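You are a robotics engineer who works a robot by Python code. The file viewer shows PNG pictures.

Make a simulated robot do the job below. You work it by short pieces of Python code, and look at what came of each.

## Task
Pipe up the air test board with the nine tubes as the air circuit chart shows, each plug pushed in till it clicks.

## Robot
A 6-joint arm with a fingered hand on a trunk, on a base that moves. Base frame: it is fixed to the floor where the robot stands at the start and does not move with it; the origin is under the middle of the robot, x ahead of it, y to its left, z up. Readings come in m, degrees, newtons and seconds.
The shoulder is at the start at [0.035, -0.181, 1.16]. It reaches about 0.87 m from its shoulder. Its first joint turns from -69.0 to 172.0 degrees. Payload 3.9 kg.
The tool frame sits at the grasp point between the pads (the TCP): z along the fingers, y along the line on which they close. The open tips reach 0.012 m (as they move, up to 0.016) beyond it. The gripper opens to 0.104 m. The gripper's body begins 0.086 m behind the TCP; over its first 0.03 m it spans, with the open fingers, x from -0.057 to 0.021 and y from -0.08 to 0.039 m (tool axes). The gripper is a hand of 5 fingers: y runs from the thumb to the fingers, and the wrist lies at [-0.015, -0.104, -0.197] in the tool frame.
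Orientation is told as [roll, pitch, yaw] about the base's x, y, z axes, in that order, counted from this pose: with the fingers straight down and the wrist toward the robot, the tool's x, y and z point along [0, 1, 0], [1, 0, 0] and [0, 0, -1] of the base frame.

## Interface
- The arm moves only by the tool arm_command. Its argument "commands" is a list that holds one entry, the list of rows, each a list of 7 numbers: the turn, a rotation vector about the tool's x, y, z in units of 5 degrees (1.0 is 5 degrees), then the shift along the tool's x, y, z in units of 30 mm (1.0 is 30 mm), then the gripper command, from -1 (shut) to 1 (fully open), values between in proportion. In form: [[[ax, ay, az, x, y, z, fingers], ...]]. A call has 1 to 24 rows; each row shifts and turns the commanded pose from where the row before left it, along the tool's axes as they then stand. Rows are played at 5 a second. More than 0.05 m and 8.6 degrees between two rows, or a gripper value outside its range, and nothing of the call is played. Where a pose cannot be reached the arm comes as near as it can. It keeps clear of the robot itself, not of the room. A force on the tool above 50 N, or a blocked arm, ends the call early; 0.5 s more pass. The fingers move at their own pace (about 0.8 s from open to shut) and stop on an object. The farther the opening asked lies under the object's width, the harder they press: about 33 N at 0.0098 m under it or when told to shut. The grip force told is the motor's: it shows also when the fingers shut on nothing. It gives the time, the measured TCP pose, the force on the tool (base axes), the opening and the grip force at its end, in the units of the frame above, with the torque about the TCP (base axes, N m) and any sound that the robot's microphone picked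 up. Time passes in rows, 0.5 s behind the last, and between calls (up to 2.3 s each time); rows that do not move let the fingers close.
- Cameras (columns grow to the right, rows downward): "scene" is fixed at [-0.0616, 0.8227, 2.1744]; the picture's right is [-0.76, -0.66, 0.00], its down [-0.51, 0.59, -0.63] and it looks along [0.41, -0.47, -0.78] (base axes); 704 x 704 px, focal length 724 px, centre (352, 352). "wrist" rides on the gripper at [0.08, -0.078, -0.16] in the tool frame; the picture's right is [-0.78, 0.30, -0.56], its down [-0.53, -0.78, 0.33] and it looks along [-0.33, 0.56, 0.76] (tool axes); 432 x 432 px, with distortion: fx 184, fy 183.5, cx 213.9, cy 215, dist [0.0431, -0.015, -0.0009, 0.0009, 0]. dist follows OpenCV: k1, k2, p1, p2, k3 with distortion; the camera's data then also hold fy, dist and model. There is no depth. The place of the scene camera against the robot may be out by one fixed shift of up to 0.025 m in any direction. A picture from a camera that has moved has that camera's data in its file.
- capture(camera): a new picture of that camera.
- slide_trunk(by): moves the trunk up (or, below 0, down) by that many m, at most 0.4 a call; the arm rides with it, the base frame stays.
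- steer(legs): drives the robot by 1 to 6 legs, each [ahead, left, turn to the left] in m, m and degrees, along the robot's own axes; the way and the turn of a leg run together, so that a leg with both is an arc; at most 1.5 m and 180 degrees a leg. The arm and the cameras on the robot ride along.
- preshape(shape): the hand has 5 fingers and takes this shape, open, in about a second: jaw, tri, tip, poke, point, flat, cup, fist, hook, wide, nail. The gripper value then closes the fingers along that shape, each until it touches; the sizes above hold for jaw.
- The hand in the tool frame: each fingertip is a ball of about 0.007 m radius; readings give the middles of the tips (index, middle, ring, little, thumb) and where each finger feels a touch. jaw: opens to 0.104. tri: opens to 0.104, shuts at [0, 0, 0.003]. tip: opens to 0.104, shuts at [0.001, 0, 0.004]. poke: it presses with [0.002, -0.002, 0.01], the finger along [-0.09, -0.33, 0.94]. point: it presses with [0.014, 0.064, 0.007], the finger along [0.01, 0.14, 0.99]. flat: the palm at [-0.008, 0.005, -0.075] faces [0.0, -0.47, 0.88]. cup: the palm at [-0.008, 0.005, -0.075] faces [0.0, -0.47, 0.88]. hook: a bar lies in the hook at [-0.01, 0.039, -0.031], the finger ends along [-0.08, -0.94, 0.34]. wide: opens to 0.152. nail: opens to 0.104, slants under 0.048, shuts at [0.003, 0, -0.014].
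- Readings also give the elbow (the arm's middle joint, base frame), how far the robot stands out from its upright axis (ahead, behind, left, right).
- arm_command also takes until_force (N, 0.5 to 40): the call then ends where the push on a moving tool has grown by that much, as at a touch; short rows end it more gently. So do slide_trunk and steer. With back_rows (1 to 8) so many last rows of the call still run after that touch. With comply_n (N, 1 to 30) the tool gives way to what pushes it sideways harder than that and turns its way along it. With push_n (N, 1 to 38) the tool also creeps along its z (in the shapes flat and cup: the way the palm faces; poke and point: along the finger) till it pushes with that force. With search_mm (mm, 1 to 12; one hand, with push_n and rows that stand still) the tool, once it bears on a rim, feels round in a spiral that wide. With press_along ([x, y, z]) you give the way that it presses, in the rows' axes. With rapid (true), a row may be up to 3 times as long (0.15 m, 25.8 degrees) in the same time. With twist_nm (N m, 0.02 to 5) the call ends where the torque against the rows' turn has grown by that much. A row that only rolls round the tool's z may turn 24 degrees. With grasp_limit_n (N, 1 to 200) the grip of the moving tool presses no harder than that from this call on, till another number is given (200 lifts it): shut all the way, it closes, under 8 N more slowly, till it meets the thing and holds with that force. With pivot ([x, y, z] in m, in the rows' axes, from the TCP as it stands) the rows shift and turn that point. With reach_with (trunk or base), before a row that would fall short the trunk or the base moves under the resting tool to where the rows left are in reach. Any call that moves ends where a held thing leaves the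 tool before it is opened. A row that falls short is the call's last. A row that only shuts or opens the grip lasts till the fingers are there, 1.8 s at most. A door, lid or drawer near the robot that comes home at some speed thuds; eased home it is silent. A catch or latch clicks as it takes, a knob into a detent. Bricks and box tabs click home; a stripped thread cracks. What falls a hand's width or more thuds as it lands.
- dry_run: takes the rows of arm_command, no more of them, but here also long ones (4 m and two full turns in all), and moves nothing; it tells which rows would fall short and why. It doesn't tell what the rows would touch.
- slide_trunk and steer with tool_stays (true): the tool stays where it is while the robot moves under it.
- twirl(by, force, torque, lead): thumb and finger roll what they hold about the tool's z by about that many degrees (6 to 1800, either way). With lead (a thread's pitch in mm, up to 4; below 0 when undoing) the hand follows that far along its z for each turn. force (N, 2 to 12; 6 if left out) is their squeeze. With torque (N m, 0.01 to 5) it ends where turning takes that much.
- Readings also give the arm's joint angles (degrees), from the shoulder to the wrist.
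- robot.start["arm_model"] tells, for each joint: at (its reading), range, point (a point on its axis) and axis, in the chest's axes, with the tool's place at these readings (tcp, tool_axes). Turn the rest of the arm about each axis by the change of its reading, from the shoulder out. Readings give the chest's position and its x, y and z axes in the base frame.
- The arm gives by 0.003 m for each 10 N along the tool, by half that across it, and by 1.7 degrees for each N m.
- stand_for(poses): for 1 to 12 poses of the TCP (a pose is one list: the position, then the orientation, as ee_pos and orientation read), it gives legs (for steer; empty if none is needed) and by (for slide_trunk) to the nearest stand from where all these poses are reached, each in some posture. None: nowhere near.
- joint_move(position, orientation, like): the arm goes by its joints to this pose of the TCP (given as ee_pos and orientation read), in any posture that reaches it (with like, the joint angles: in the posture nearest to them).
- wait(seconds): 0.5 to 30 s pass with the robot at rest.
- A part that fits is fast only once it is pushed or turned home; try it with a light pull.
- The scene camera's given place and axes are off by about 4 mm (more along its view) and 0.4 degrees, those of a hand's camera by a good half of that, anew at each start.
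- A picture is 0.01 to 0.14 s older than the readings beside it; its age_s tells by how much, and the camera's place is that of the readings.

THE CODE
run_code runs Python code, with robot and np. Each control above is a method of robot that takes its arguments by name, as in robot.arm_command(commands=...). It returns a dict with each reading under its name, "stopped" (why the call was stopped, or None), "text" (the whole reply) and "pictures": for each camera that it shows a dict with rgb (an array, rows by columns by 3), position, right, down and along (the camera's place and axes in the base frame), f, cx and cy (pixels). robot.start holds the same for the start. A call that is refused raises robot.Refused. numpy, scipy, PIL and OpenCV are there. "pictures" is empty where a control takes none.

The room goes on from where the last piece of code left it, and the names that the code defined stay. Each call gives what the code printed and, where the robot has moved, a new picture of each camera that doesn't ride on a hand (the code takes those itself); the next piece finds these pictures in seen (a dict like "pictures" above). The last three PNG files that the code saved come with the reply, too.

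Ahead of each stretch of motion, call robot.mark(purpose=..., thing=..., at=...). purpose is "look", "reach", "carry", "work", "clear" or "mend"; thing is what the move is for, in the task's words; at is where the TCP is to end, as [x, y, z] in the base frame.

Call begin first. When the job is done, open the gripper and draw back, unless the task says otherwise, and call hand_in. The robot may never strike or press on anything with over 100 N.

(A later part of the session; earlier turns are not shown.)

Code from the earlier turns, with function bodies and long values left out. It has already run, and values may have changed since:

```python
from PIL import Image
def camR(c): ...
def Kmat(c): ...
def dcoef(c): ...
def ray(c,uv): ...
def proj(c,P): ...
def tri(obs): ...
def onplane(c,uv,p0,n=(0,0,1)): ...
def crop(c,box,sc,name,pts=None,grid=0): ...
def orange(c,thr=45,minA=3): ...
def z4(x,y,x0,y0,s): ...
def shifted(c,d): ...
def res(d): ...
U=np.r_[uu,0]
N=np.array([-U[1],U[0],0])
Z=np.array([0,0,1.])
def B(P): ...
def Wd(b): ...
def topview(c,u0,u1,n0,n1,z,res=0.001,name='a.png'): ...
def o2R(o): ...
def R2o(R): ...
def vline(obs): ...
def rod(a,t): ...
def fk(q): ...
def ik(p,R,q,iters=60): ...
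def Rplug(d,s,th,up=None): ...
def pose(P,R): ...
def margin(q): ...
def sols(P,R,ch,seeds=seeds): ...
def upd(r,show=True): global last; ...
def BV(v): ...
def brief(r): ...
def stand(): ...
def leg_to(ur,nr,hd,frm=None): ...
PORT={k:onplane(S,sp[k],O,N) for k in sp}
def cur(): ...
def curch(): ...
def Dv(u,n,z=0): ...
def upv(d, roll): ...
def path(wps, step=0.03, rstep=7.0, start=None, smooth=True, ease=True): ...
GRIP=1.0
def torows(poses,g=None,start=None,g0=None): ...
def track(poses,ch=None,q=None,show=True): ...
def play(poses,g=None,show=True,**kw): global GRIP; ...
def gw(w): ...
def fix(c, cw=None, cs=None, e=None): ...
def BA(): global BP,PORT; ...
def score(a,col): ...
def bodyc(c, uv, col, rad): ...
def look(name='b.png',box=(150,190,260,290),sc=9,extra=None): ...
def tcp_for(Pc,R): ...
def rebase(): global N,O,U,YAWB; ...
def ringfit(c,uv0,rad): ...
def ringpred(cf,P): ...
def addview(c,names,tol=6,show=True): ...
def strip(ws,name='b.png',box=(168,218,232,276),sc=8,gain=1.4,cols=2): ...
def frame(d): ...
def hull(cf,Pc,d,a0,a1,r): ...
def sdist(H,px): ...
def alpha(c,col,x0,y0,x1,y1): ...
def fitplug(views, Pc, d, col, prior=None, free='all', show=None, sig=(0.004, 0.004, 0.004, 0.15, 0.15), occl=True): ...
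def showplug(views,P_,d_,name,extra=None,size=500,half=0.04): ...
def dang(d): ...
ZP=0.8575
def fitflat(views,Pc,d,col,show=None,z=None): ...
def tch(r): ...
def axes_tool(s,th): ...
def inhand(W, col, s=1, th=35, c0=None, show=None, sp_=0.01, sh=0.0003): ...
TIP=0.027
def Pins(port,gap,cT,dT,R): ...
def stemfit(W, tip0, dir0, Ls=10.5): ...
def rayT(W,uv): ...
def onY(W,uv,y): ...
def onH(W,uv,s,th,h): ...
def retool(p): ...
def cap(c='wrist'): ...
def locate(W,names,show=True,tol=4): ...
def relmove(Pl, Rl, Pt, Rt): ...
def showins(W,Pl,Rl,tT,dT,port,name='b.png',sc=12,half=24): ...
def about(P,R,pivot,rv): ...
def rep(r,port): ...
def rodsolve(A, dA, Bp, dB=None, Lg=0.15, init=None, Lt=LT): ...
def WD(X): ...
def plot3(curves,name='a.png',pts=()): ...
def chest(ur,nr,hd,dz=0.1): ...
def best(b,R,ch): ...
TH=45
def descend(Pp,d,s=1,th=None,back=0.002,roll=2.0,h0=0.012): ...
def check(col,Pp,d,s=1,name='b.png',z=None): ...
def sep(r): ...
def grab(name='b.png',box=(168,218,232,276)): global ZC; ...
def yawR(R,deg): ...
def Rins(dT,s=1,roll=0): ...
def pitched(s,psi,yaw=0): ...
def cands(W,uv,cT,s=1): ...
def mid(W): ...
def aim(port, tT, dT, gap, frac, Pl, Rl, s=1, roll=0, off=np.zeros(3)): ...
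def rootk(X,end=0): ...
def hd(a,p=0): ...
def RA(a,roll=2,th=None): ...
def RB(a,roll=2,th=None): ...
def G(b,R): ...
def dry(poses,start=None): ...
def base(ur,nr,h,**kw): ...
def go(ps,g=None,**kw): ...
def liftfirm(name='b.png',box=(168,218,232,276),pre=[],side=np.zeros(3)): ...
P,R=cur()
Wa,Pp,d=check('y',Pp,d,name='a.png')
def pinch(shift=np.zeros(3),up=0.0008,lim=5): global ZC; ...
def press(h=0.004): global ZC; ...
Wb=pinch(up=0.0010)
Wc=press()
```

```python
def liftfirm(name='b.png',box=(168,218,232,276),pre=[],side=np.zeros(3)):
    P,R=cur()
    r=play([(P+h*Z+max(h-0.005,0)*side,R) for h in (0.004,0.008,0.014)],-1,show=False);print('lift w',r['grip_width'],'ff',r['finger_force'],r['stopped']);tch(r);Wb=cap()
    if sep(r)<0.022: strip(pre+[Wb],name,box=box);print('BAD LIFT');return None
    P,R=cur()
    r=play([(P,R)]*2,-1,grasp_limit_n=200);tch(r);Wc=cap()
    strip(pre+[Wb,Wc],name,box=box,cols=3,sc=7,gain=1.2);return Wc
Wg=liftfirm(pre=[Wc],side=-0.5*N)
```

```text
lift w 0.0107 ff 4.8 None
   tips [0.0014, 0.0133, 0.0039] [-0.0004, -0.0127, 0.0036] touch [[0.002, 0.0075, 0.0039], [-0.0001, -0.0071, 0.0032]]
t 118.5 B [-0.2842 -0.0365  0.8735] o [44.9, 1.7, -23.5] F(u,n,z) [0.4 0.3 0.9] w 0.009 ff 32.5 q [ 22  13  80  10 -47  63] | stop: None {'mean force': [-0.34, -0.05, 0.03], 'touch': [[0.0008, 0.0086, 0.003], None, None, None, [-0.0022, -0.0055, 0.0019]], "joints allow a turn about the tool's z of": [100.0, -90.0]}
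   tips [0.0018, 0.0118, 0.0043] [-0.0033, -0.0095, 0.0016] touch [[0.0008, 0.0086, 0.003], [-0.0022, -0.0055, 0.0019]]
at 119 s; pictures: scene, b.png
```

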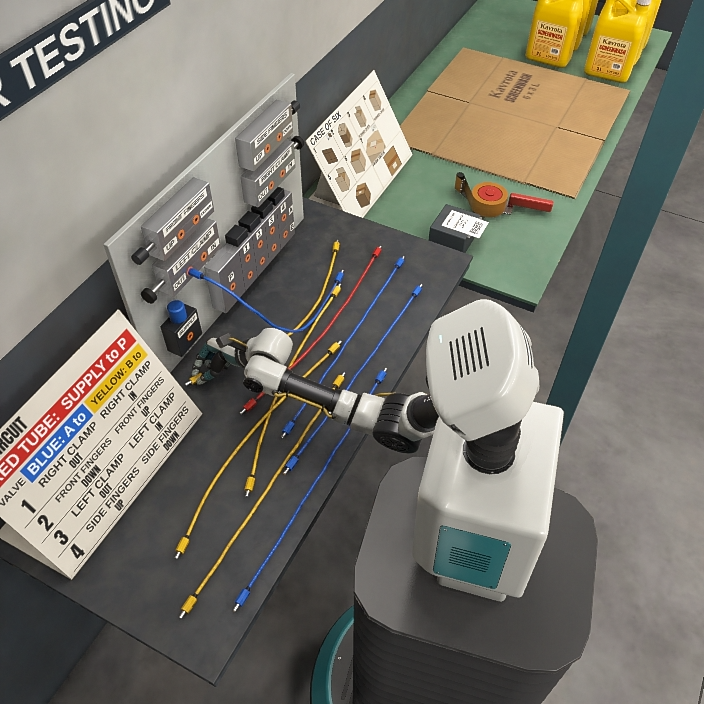

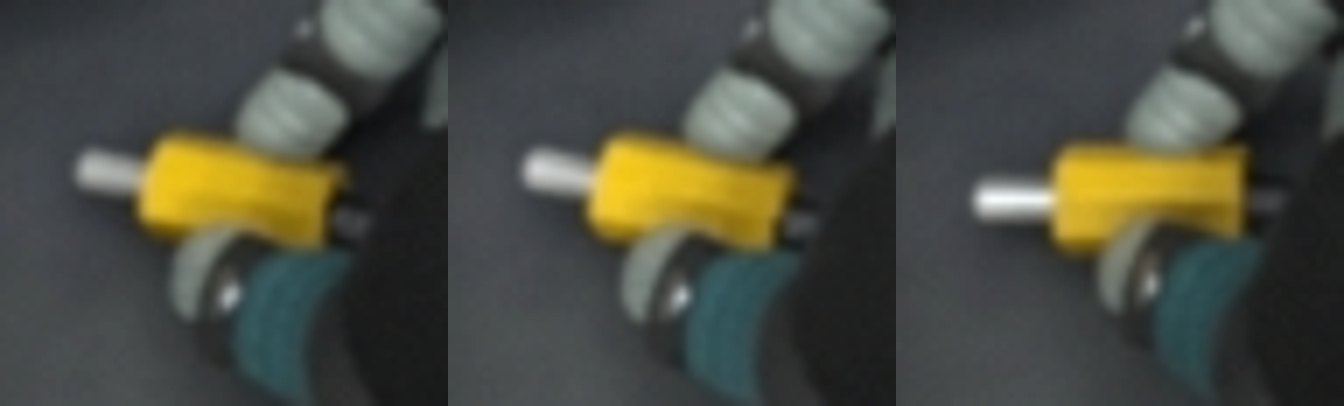

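```python
P,R=cur()
robot.mark(purpose='carry',thing='yellow tube plug to LEFT CLAMP IN',at=(PORT['LC_IN']-0.04*N).tolist())
ps=path([(Wd([-0.29,-0.075,0.90]),yawR(R,-6))],step=0.02,rstep=6)
r=go(ps,-1);tch(r);Wa=cap()
strip([Wg,Wa],sc=8,gain=1.2)
```

```text
t 119.6 B [-0.2886 -0.0725  0.899 ] o [44.9, 1.2, -29.5] F(u,n,z) [ 0.  -0.4 -0.2] w 0.0086 ff 32.9 q [ 16  11  94  -1 -54  73] | stop: None {'touch': [[0.0007, 0.0091, 0.0041], None, None, None, [-0.0002, -0.0052, 0.0025]], "joints allow a turn about the tool's z of": [130.0, -170.0]}
   tips [0.0017, 0.0135, 0.0042] [0.0002, -0.0104, 0.0016] touch [[0.0007, 0.0091, 0.0041], [-0.0002, -0.0052, 0.0025]]
at 120 s; pictures: scene, b.png
```

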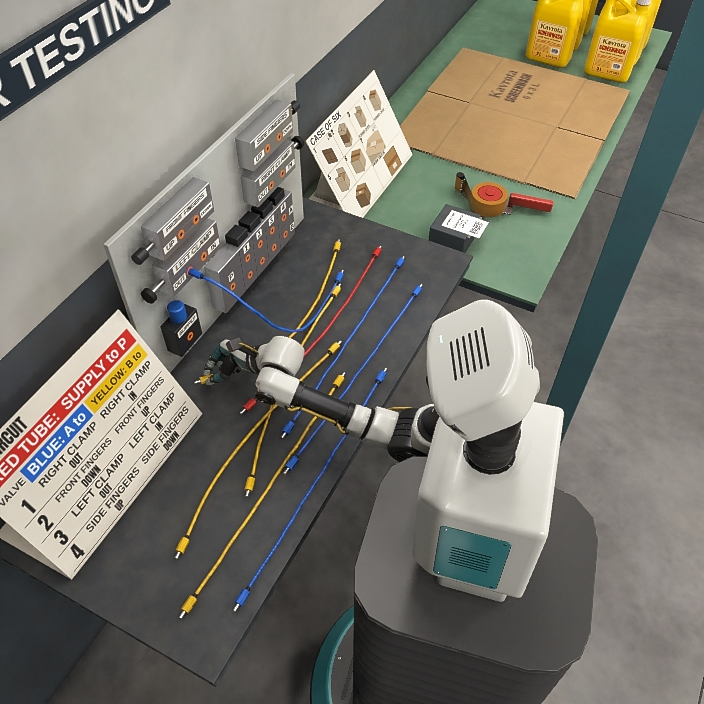

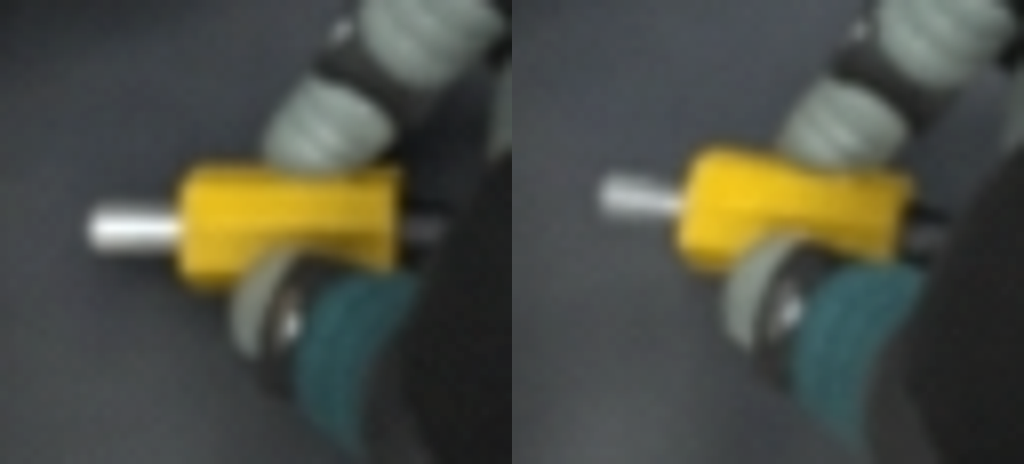

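```python
Wg=Wa;tp,an=stemfit(Wg,(179,242),(1,.2),Ls=9.5);print(tp,an)
tT0=onH(Wg,tp,1,TH,-0.0045);cT=tT0-TIP*pitched(1,0,-1);print(tT0,cT)
port='LC_IN';dT=pitched(1,3);tT=cT+TIP*dT;Ri=Rins(dT,roll=-6);print(BV(upv(N,-6)))
ps=path([(Wd([-0.285,-0.115,1.0]),yawR(Ri,38)),(Wd([-0.265,-0.125,1.13]),yawR(Ri,25)),(Wd([-0.195,-0.11,1.16]),yawR(Ri,10)),(PORT[port]-0.04*N+0.012*Z-Ri@tT,Ri),(PORT[port]-0.007*N-Ri@tT,Ri)],step=0.028,rstep=6);track(ps)
r=go(ps,-1);tch(r);Wa=cap()
Pl,Rl=locate(Wa,['FF_UP','FF_DOWN','LC_IN','SUP']);print('tip-port',BV(Pl+Rl@tT-PORT[port]),dang(Rl@dT),np.round(BV(r['moment']),3))
showins(Wa,Pl,Rl,tT,dT,port);strip([Wg,Wa],'a.png',sc=9,gain=1.2)
```

```text
[178.7639 241.6527] 8.615443434521339
[ 0.0201 -0.0008  0.0264] [ 0.001  -0.0004  0.0074]
[-0.1045  0.      0.9945]
rows 17 maxerr 0.0000 margin 16 maxdq 6 end q [ 44  13  84 -36 -89  96] elbow minz 0.95
t 124.4 B [-0.2804 -0.1197  1.0251] o [42.3, -5.7, -41.0] F(u,n,z) [-0.1 -0.6 -0.2] w 0.0 ff 0.1 q [ 19   3 114 -20 -78  74] | stop: stopped in row 7: the held thing left the tool; the commanded pose is now the measured one {"joints allow a turn about the tool's z of": [60.0, -200.0], 'heard': 'thud', 'stopped in row 7': 'the held thing left the tool; the commanded pose is now the measured one'}
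   tips [0.0037, -0.0068, -0.0005] [-0.0072, 0.0044, -0.0004] touch []
FF_UP None; FF_DOWN None; LC_IN ([1.04, -2.57], np.float64(1.19)); SUP ([0.32, -1.03], np.float64(1.48)); 
loc-read [-0.0015  0.     -0.0016] rms px 0.1
tip-port [-0.1552 -0.0929 -0.0904] [125.3   0.2] [0.007 0.029 0.02 ]
at 124 s; pictures: scene, b.png, a.png
```

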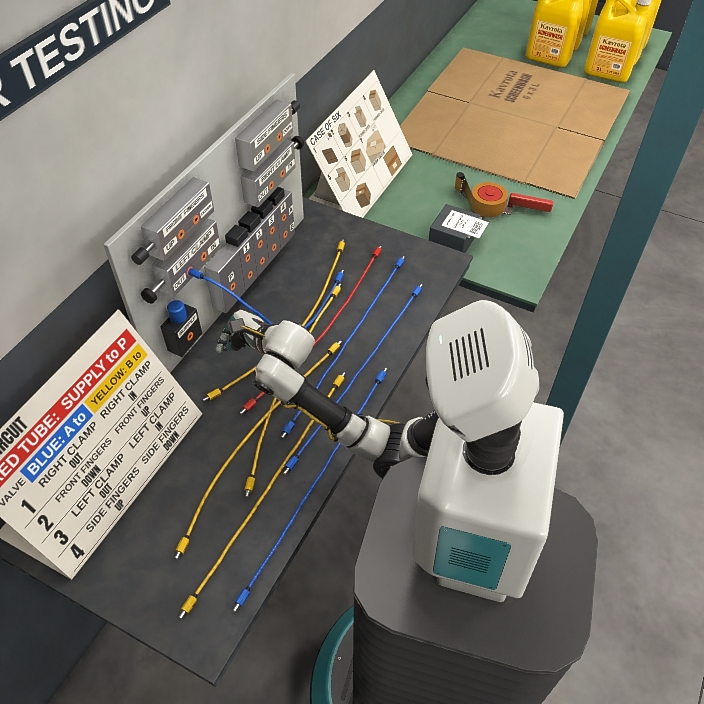

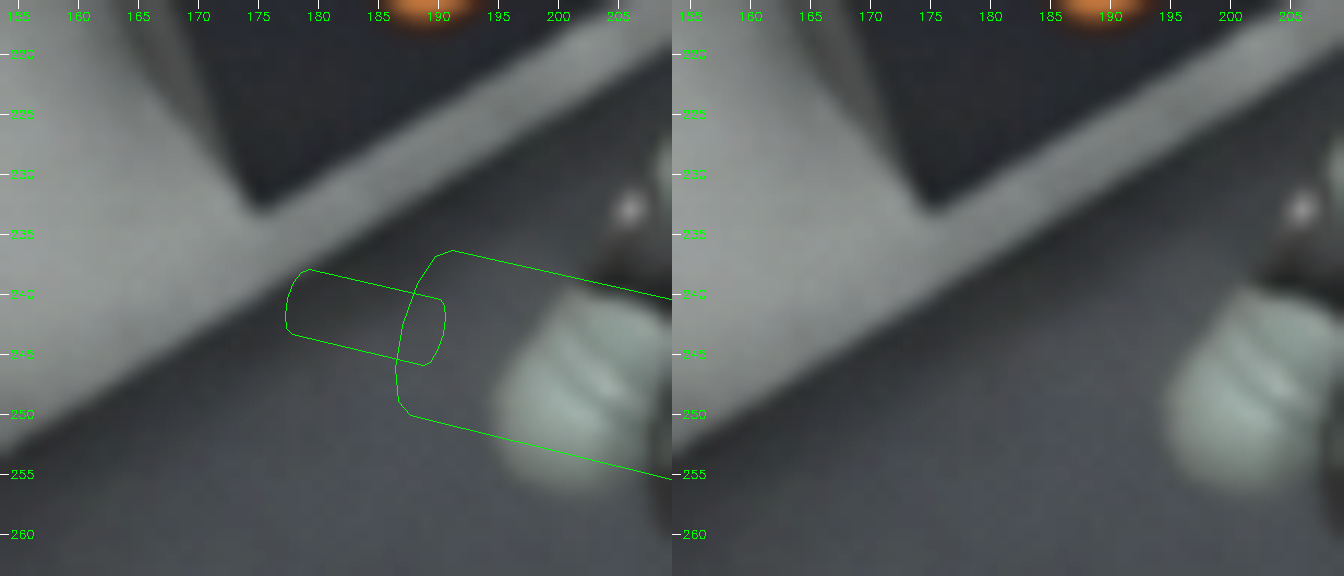

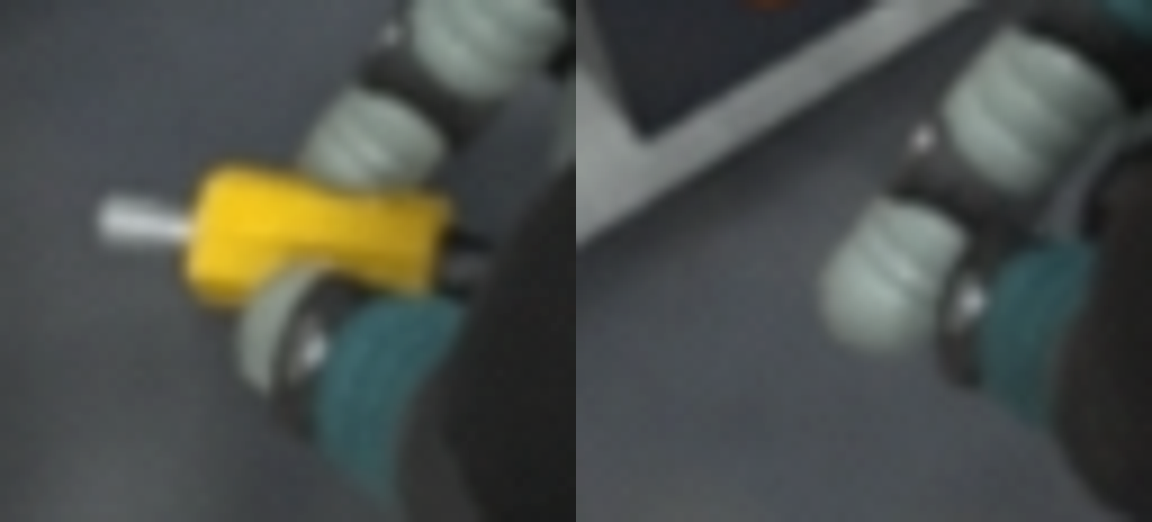

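```python
robot.mark(purpose='mend',thing='fallen left plug of the rear yellow tube',at=Wd([-0.295,-0.08,0.862]).tolist())
r=upd(robot.preshape(shape='tri'));print(r['fingertips']);GRIP=1.0
Sa=cap('scene');Wa=cap()
Pp=onplane(fix(Sa),bodyc(Sa,(212,395),'y',3.8),0.86);print(B(Pp))
Pp,d=fitflat([Wa],Pp,hd(158),'y',show='a.png');print(B(Pp),dang(d))
Rg=RA(dang(d)[0],roll=0,th=10)
ps=path([(tcp_for(Pp+0.05*Z,Rg),Rg)],step=0.025,rstep=6)
r=go(ps,gw(0.028));print(r['fingertips'])
Wa=look(box=(150,190,270,300),sc=8);Sa=cap('scene');crop(Sa,(170,310,280,420),9,'c.png');
```

```text
t 125.3 B [-0.2825 -0.1195  1.0257] o [42.1, -5.7, -41.0] F(u,n,z) [ 0.   0.2 -0.4] w 0.0947 ff 0.0 q [ 18   3 114 -20 -77  74] | stop: None {}
[[0.006, 0.0528, 0.0049], [-0.0084, 0.053, 0.0049], [-0.0248, -0.0073, -0.0564], [-0.0357, -0.0078, -0.0613], [0.0004, -0.0563, 0.0026]]
[-0.2981 -0.0887  0.86  ]
[-0.3173 -0.0728  0.8575] [-143.5    0. ]
t 131.2 B [-0.3167 -0.0711  0.911 ] o [10.0, -0.2, 50.3] F(u,n,z) [-0.3 -0.4 -0.3] w 0.0274 ff 0.1 q [ 40  16  74  39 -84 -23] | stop: None {"joints allow a turn about the tool's z of": [130.0, -40.0]}
[[0.0081, 0.0211, 0.0041], [-0.0087, 0.0206, 0.0043], [-0.0246, -0.0072, -0.0551], [-0.0364, -0.0078, -0.0618], [0.0006, -0.0221, 0.0029]]
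at 131 s; pictures: scene, a.png, b.png, c.png
```

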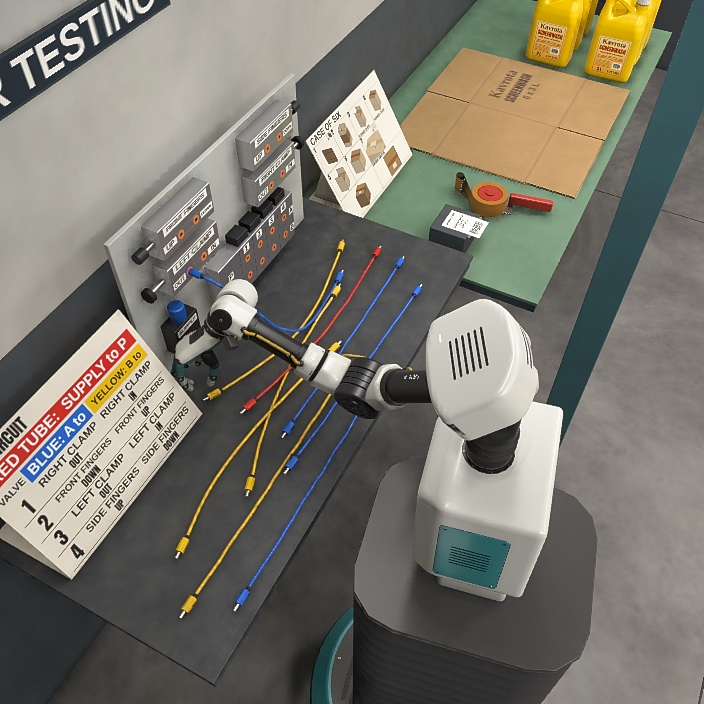

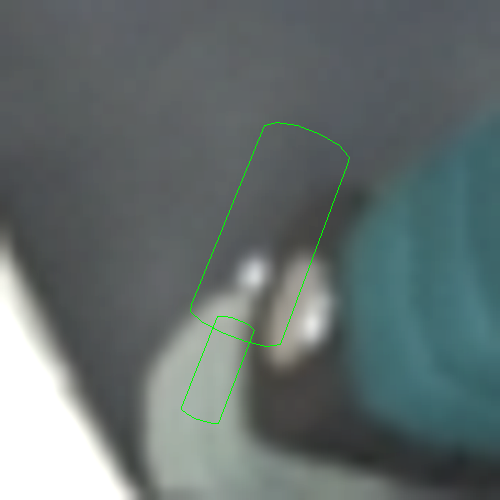

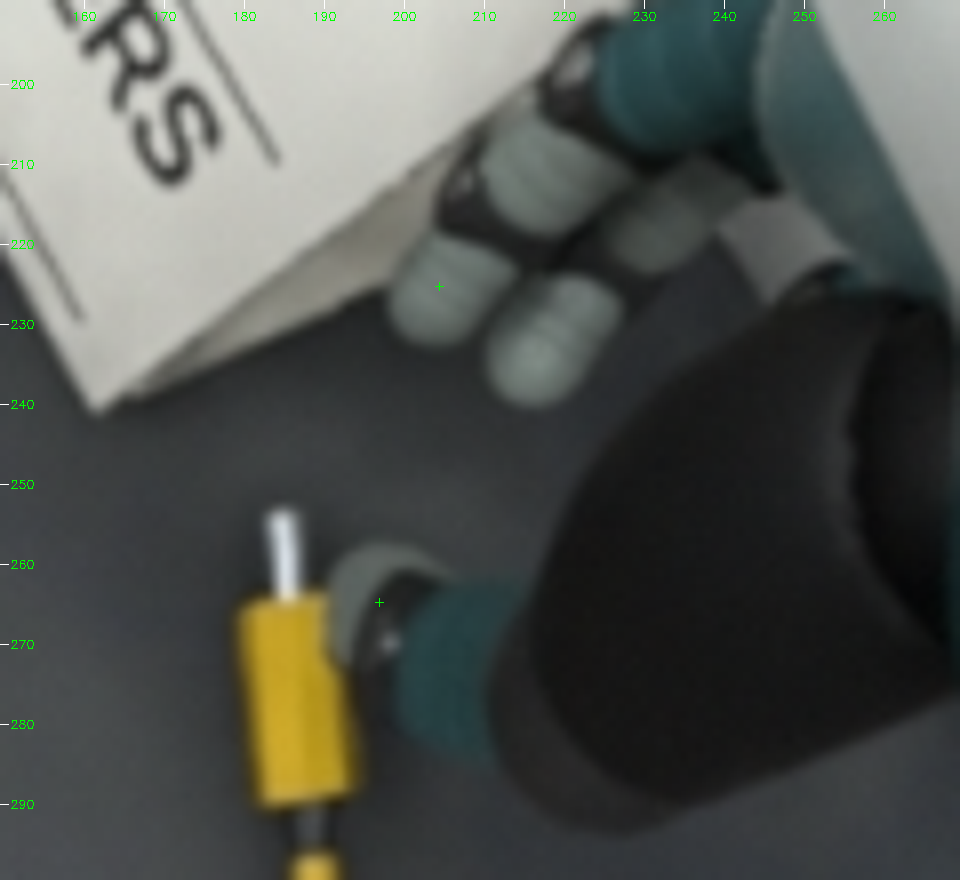

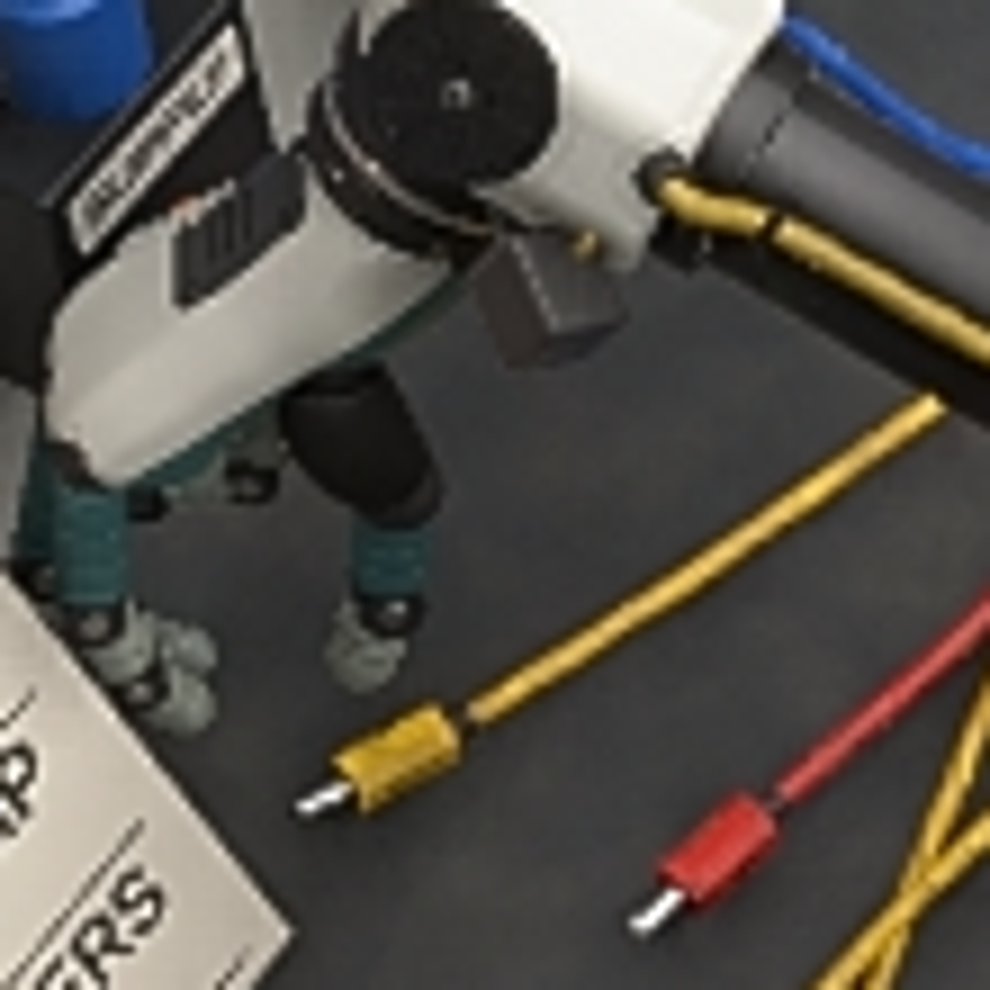

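```python
Wf=fix(Wa);a=onplane(Wf,(184.7,253.5),ZP);b=onplane(Wf,(188.7,298),0.8565);d=(a-b)*[1,1,0];d/=np.linalg.norm(d)
Pp,d=fitflat([Wa],onplane(Wf,(186.5,277),ZP),d,'y',show='a.png');print(B(Pp),dang(d),dang((a-b)/np.linalg.norm(a-b)))
assert np.linalg.norm(B(Pp)[:2]-[-0.298,-0.0887])<0.008
PIN=np.array([0.0,-0.0005,0.0035])
Rg=Rplug(d,1,0);P,R=cur()
ps=path([(P+0.02*U-0.015*N,yawR(R,-20)),(tcp_for(Pp+0.03*Z,Rg),Rg),(tcp_for(Pp+0.014*Z,Rg),Rg)],step=0.015,rstep=7);track(ps)
r=go(ps,gw(0.027))
Wa,Pp,d=check('y',Pp,d,name='b.png')
```

```text
[-0.2981 -0.0864  0.8575] [159.4   0. ] [155.5   1.1]
rows 11 maxerr 0.0001 margin 24 maxdq 8 end q [ 30   2  80 -17 -76  31] elbow minz 0.99
t 133.8 B [-0.2965 -0.0858  0.8745] o [-0.1, 0.2, -7.1] F(u,n,z) [-0.7  0.8 -0.4] w 0.0274 ff 0.0 q [ 30   1  79 -18 -76  31] | stop: None {"joints allow a turn about the tool's z of": [80.0, -110.0]}
   plug vs pinch: fwd 0.0090 y -0.0009 up -0.0096 yaw 5.1
at 134 s; pictures: scene, a.png, b.png
```

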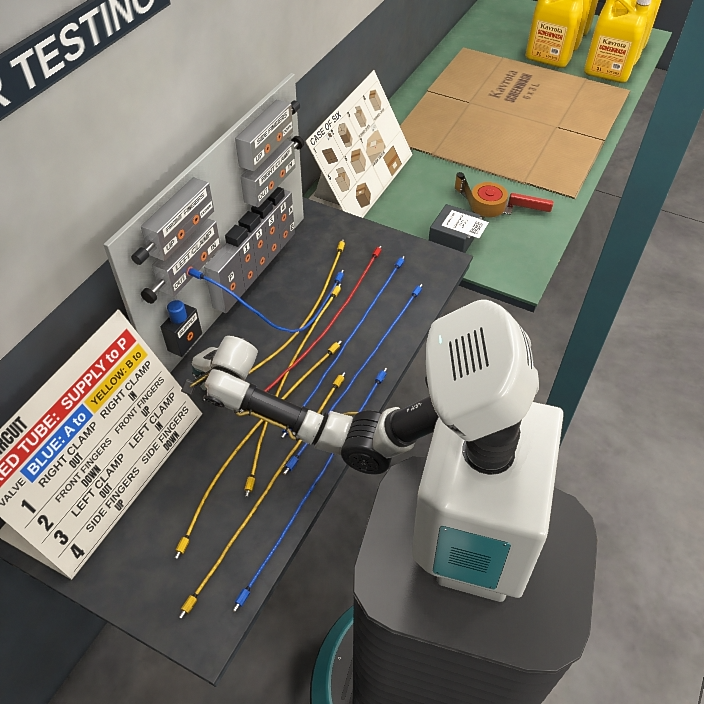

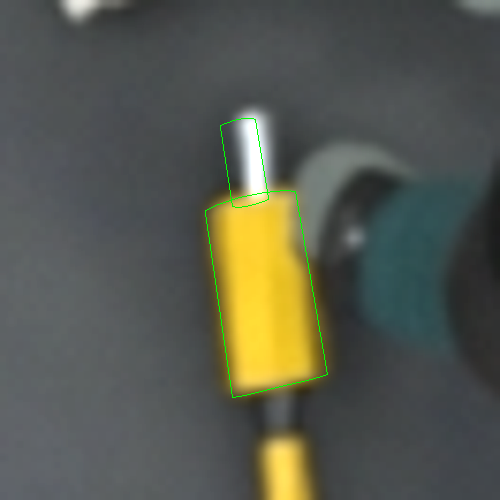

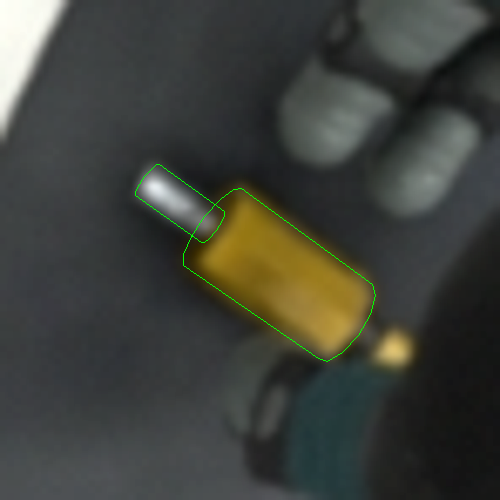

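```python
import inspect
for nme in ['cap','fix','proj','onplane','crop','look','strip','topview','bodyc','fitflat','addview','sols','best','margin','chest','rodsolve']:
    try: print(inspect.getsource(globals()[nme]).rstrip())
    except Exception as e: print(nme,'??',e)
S=cap('scene');W=cap()
Image.fromarray(S['rgb']).resize((1408,1408),Image.BICUBIC).save('a.png')
Image.fromarray(W['rgb']).resize((1296,1296),Image.BICUBIC).save('b.png')
```

```text
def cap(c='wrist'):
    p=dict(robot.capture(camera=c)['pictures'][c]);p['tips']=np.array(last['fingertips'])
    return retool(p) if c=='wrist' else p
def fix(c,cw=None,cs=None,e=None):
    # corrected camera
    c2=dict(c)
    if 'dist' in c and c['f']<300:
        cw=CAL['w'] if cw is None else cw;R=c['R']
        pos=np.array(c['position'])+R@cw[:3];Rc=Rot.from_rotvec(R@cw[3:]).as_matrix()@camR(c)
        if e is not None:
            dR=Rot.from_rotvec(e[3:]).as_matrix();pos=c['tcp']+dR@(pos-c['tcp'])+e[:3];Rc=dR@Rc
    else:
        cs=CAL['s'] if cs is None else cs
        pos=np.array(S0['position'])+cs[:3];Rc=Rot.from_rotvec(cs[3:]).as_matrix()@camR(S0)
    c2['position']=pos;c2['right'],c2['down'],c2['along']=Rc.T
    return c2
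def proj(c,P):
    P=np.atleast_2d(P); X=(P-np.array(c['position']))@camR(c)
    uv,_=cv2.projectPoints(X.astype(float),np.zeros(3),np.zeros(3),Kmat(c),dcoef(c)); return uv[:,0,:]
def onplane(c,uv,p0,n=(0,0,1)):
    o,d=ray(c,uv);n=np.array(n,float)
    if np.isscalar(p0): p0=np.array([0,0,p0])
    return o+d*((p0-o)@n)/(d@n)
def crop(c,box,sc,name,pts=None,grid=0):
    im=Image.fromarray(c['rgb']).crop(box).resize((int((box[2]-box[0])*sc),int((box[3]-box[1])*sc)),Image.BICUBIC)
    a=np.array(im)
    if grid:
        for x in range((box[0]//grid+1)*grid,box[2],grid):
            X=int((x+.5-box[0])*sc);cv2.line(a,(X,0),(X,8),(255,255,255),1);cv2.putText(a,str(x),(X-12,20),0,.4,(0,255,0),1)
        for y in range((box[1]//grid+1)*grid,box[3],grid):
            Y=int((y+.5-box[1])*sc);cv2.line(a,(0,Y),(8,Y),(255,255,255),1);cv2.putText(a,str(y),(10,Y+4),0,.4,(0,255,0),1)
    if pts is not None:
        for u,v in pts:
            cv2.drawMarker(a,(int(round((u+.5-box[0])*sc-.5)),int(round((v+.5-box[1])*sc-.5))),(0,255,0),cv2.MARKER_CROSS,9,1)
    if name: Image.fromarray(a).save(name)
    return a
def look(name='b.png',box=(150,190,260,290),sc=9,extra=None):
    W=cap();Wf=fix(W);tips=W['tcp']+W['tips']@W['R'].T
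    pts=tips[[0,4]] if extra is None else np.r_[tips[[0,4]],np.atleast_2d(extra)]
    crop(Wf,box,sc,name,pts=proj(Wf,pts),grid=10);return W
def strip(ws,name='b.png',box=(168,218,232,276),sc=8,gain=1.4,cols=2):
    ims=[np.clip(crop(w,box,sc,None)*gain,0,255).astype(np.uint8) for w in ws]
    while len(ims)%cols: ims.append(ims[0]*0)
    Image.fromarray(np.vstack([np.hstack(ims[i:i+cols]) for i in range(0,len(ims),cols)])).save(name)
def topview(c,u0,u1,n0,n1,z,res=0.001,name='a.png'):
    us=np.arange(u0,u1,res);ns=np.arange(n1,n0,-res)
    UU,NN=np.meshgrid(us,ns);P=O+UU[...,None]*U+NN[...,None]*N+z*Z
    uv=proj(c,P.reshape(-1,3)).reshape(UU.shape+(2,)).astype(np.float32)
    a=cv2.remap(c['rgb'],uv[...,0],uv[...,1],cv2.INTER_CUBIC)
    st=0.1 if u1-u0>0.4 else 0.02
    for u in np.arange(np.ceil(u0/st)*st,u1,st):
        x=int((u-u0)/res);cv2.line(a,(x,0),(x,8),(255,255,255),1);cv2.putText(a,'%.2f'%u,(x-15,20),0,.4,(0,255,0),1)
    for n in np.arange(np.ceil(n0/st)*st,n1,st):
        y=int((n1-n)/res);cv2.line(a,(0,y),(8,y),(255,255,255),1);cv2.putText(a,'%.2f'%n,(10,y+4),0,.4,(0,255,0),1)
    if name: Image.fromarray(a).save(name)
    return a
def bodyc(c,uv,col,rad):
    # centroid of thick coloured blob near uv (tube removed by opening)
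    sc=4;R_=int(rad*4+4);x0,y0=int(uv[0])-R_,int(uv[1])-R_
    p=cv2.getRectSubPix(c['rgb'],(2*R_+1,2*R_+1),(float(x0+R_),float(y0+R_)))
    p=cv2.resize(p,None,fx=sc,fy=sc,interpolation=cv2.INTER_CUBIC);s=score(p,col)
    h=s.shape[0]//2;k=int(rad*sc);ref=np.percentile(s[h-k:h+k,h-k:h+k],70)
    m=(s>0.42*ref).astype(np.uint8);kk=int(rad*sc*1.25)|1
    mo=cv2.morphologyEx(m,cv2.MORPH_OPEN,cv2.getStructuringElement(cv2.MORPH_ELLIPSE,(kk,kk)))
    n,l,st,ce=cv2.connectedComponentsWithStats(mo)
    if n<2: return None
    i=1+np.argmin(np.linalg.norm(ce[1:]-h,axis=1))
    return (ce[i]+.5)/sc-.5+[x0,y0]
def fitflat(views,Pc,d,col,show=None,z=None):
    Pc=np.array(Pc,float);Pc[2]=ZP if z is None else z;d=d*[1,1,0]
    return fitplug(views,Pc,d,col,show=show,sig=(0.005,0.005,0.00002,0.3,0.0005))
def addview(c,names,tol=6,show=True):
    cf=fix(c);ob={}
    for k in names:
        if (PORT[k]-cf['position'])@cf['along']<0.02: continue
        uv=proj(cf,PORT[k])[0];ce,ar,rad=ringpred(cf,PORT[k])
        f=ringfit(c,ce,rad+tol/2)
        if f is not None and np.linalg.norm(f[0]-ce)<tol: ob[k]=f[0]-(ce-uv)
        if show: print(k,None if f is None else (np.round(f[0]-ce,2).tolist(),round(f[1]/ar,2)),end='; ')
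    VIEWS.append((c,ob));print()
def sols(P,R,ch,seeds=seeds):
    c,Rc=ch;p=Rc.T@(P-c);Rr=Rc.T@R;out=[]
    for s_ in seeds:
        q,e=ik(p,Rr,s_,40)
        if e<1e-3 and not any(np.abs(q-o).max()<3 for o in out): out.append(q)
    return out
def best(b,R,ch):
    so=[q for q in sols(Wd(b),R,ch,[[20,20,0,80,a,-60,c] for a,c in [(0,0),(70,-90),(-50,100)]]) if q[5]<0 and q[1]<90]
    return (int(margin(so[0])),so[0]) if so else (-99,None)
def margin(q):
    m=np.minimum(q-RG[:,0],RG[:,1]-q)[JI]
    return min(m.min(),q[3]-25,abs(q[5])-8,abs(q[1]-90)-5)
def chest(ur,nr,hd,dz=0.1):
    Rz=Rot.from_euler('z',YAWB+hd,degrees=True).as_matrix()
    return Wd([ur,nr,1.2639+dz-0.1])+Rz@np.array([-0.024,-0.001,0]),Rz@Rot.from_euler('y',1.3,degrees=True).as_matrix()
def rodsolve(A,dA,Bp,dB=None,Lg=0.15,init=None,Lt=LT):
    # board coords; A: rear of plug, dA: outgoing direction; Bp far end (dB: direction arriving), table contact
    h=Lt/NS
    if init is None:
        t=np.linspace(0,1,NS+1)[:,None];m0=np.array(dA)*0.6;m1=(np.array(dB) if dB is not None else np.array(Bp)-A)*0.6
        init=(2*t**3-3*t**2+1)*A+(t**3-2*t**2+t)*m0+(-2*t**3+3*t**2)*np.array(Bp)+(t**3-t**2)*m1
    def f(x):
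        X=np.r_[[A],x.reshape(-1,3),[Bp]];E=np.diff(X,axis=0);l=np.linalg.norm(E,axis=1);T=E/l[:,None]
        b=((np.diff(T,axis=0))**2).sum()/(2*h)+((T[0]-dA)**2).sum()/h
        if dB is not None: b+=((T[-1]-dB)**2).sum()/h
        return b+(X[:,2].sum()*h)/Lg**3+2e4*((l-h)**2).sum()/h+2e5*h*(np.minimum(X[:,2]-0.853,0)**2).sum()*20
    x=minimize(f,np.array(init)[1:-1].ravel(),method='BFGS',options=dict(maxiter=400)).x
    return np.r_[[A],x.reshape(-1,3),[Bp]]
at 134 s; pictures: a.png, b.png
```

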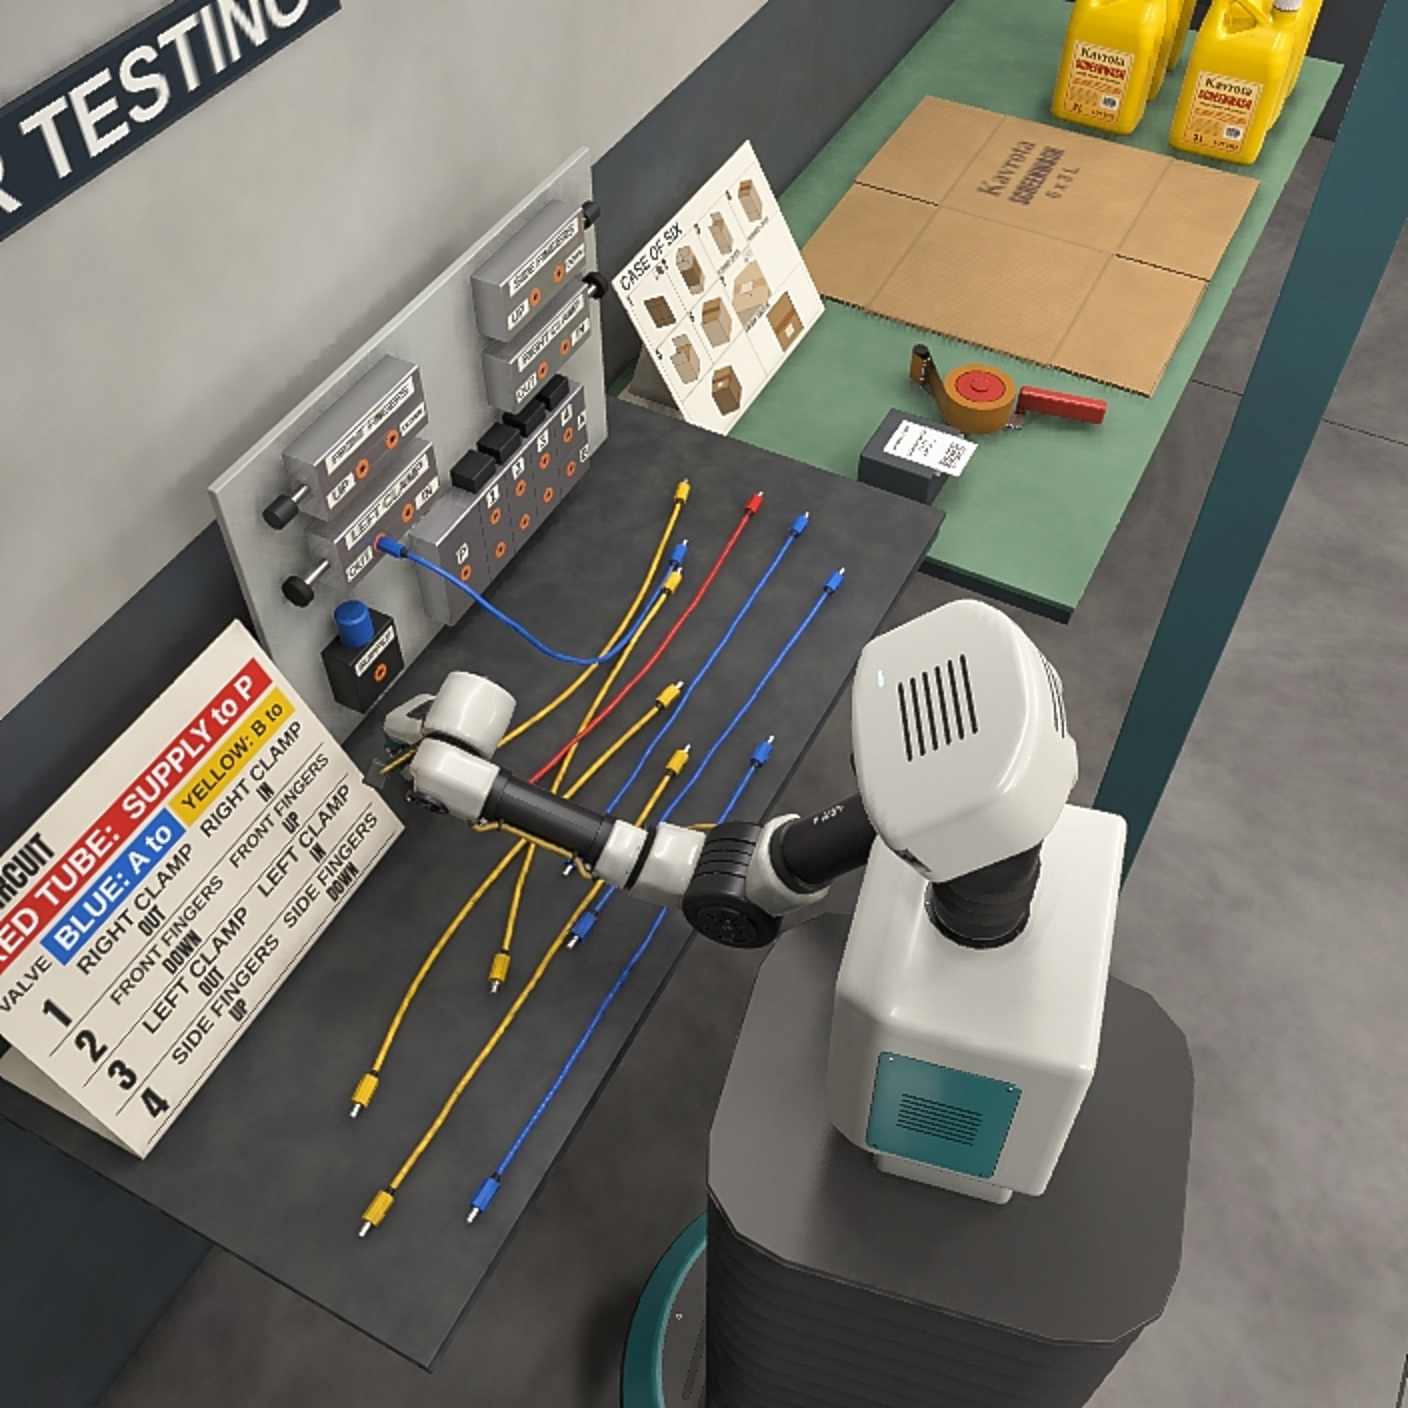

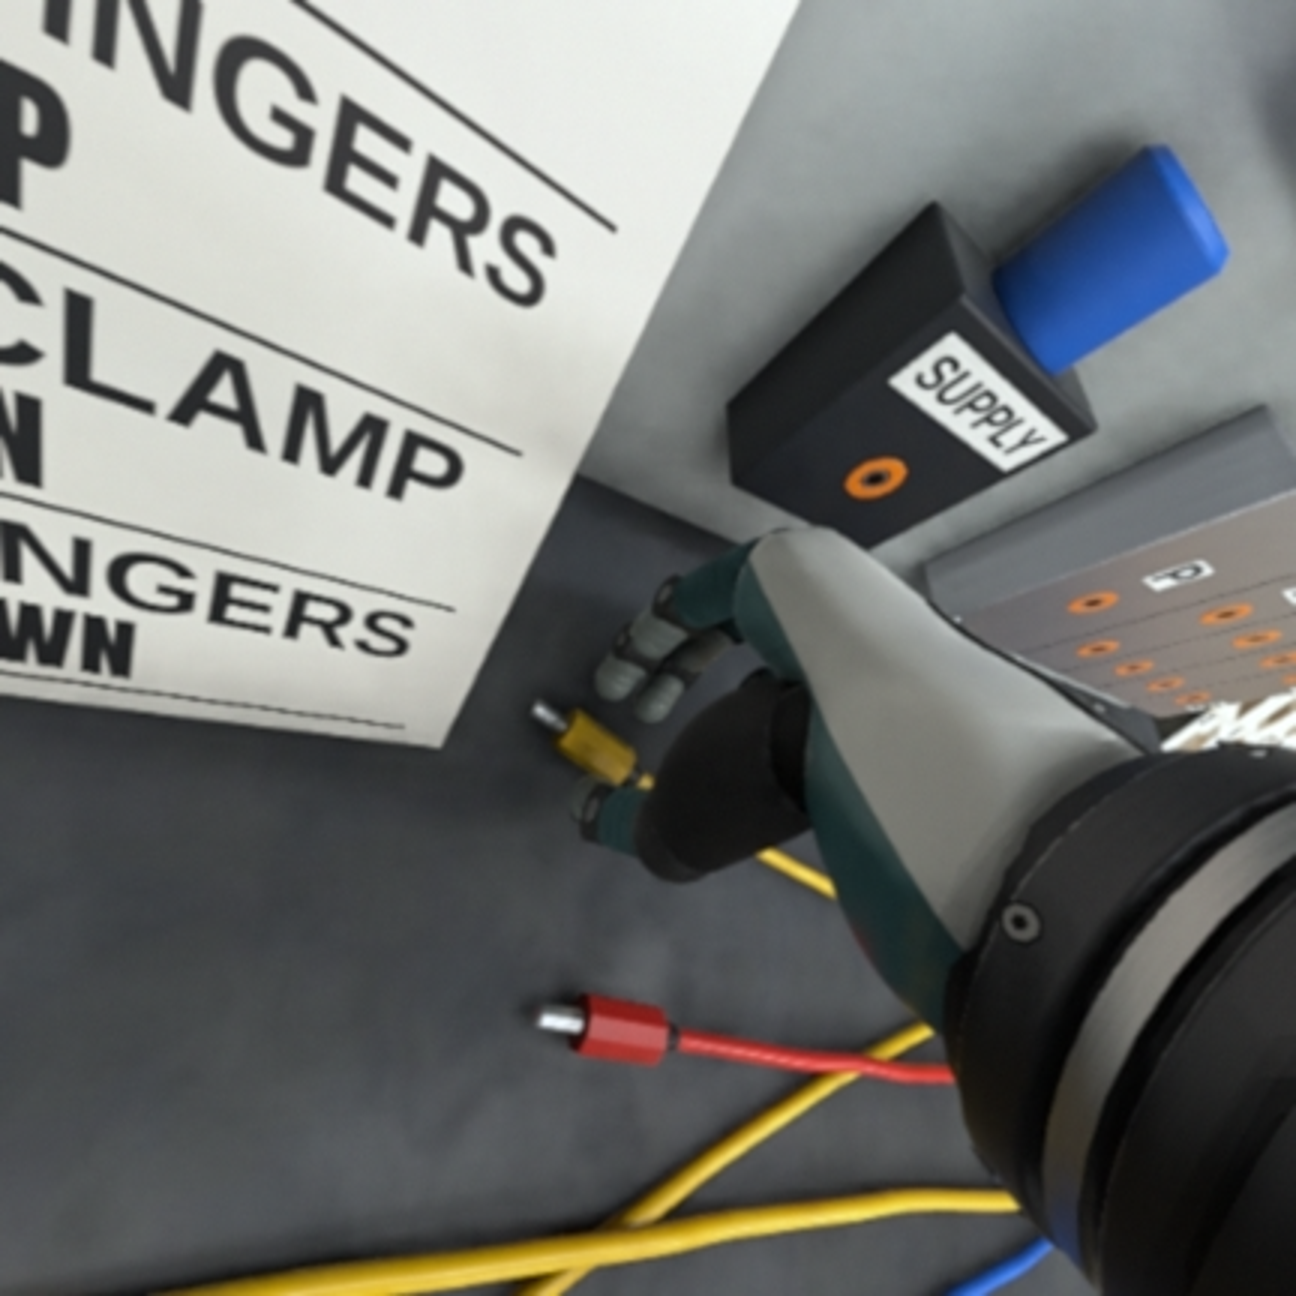

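```python
print(B(Pp),np.degrees(np.arctan2(d@N,d@U)))
def pin_for(s,th):
    dT,uT=axes_tool(s,th)
    I=np.array([.0081,0,.0041]);M=np.array([-.0087,0,.0043]);T=np.array([.0006,0,.0029])
    low=M if s>0 else I
    rho=np.degrees(np.arcsin((T-low)@uT/0.0286))
    return dT*(T@dT)+uT*((T+low)@uT/2-0.0007)+np.array([0,-0.0005,0]),rho
TH=30;PIN,RHO=pin_for(1,TH);print(PIN,RHO)
Rg=Rplug(d,1,TH,upv(d,-RHO));Pc=Pp-0.0025*d
tgt=tcp_for(Pc+0.010*Z,Rg)
robot.mark(purpose='reach',thing='yellow tube plug',at=tcp_for(Pc,Rg).tolist())
P,R=cur()
ps=path([(tgt,Rg)],step=0.01,rstep=6)
r=go(ps,gw(0.023),until_force=4)
print(r['fingertips'])
W,P_,d_=check('y',Pp,d);print(B(P_),np.degrees(np.arctan2(d_@N,d_@U)))
Image.fromarray(W['rgb']).resize((1296,1296),Image.BICUBIC).save('a.png')
```

```text
[-0.2975 -0.0865  0.8575] 154.11178869568755
[-0.0012 -0.0005  0.006 ] 11.828343755256105
t 135.6 B [-0.2942 -0.0896  0.8736] o [30.2, -11.7, -11.9] F(u,n,z) [ 0.1 -1.2  0.1] w 0.0223 ff 0.1 q [ 13  10  94   0 -50  47] | stop: None {"joints allow a turn about the tool's z of": [140.0, -190.0]}
[[0.0078, 0.0187, 0.0044], [-0.0092, 0.0181, 0.0044], [-0.0246, -0.0072, -0.0551], [-0.0364, -0.0078, -0.0618], [0.0005, -0.0193, 0.0026]]
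   plug vs pinch: fwd 0.0026 y -0.0005 up -0.0096 yaw -5.1
[-0.2972 -0.087   0.8575] 159.5879907859104
at 136 s; pictures: scene, b.png, a.png
```

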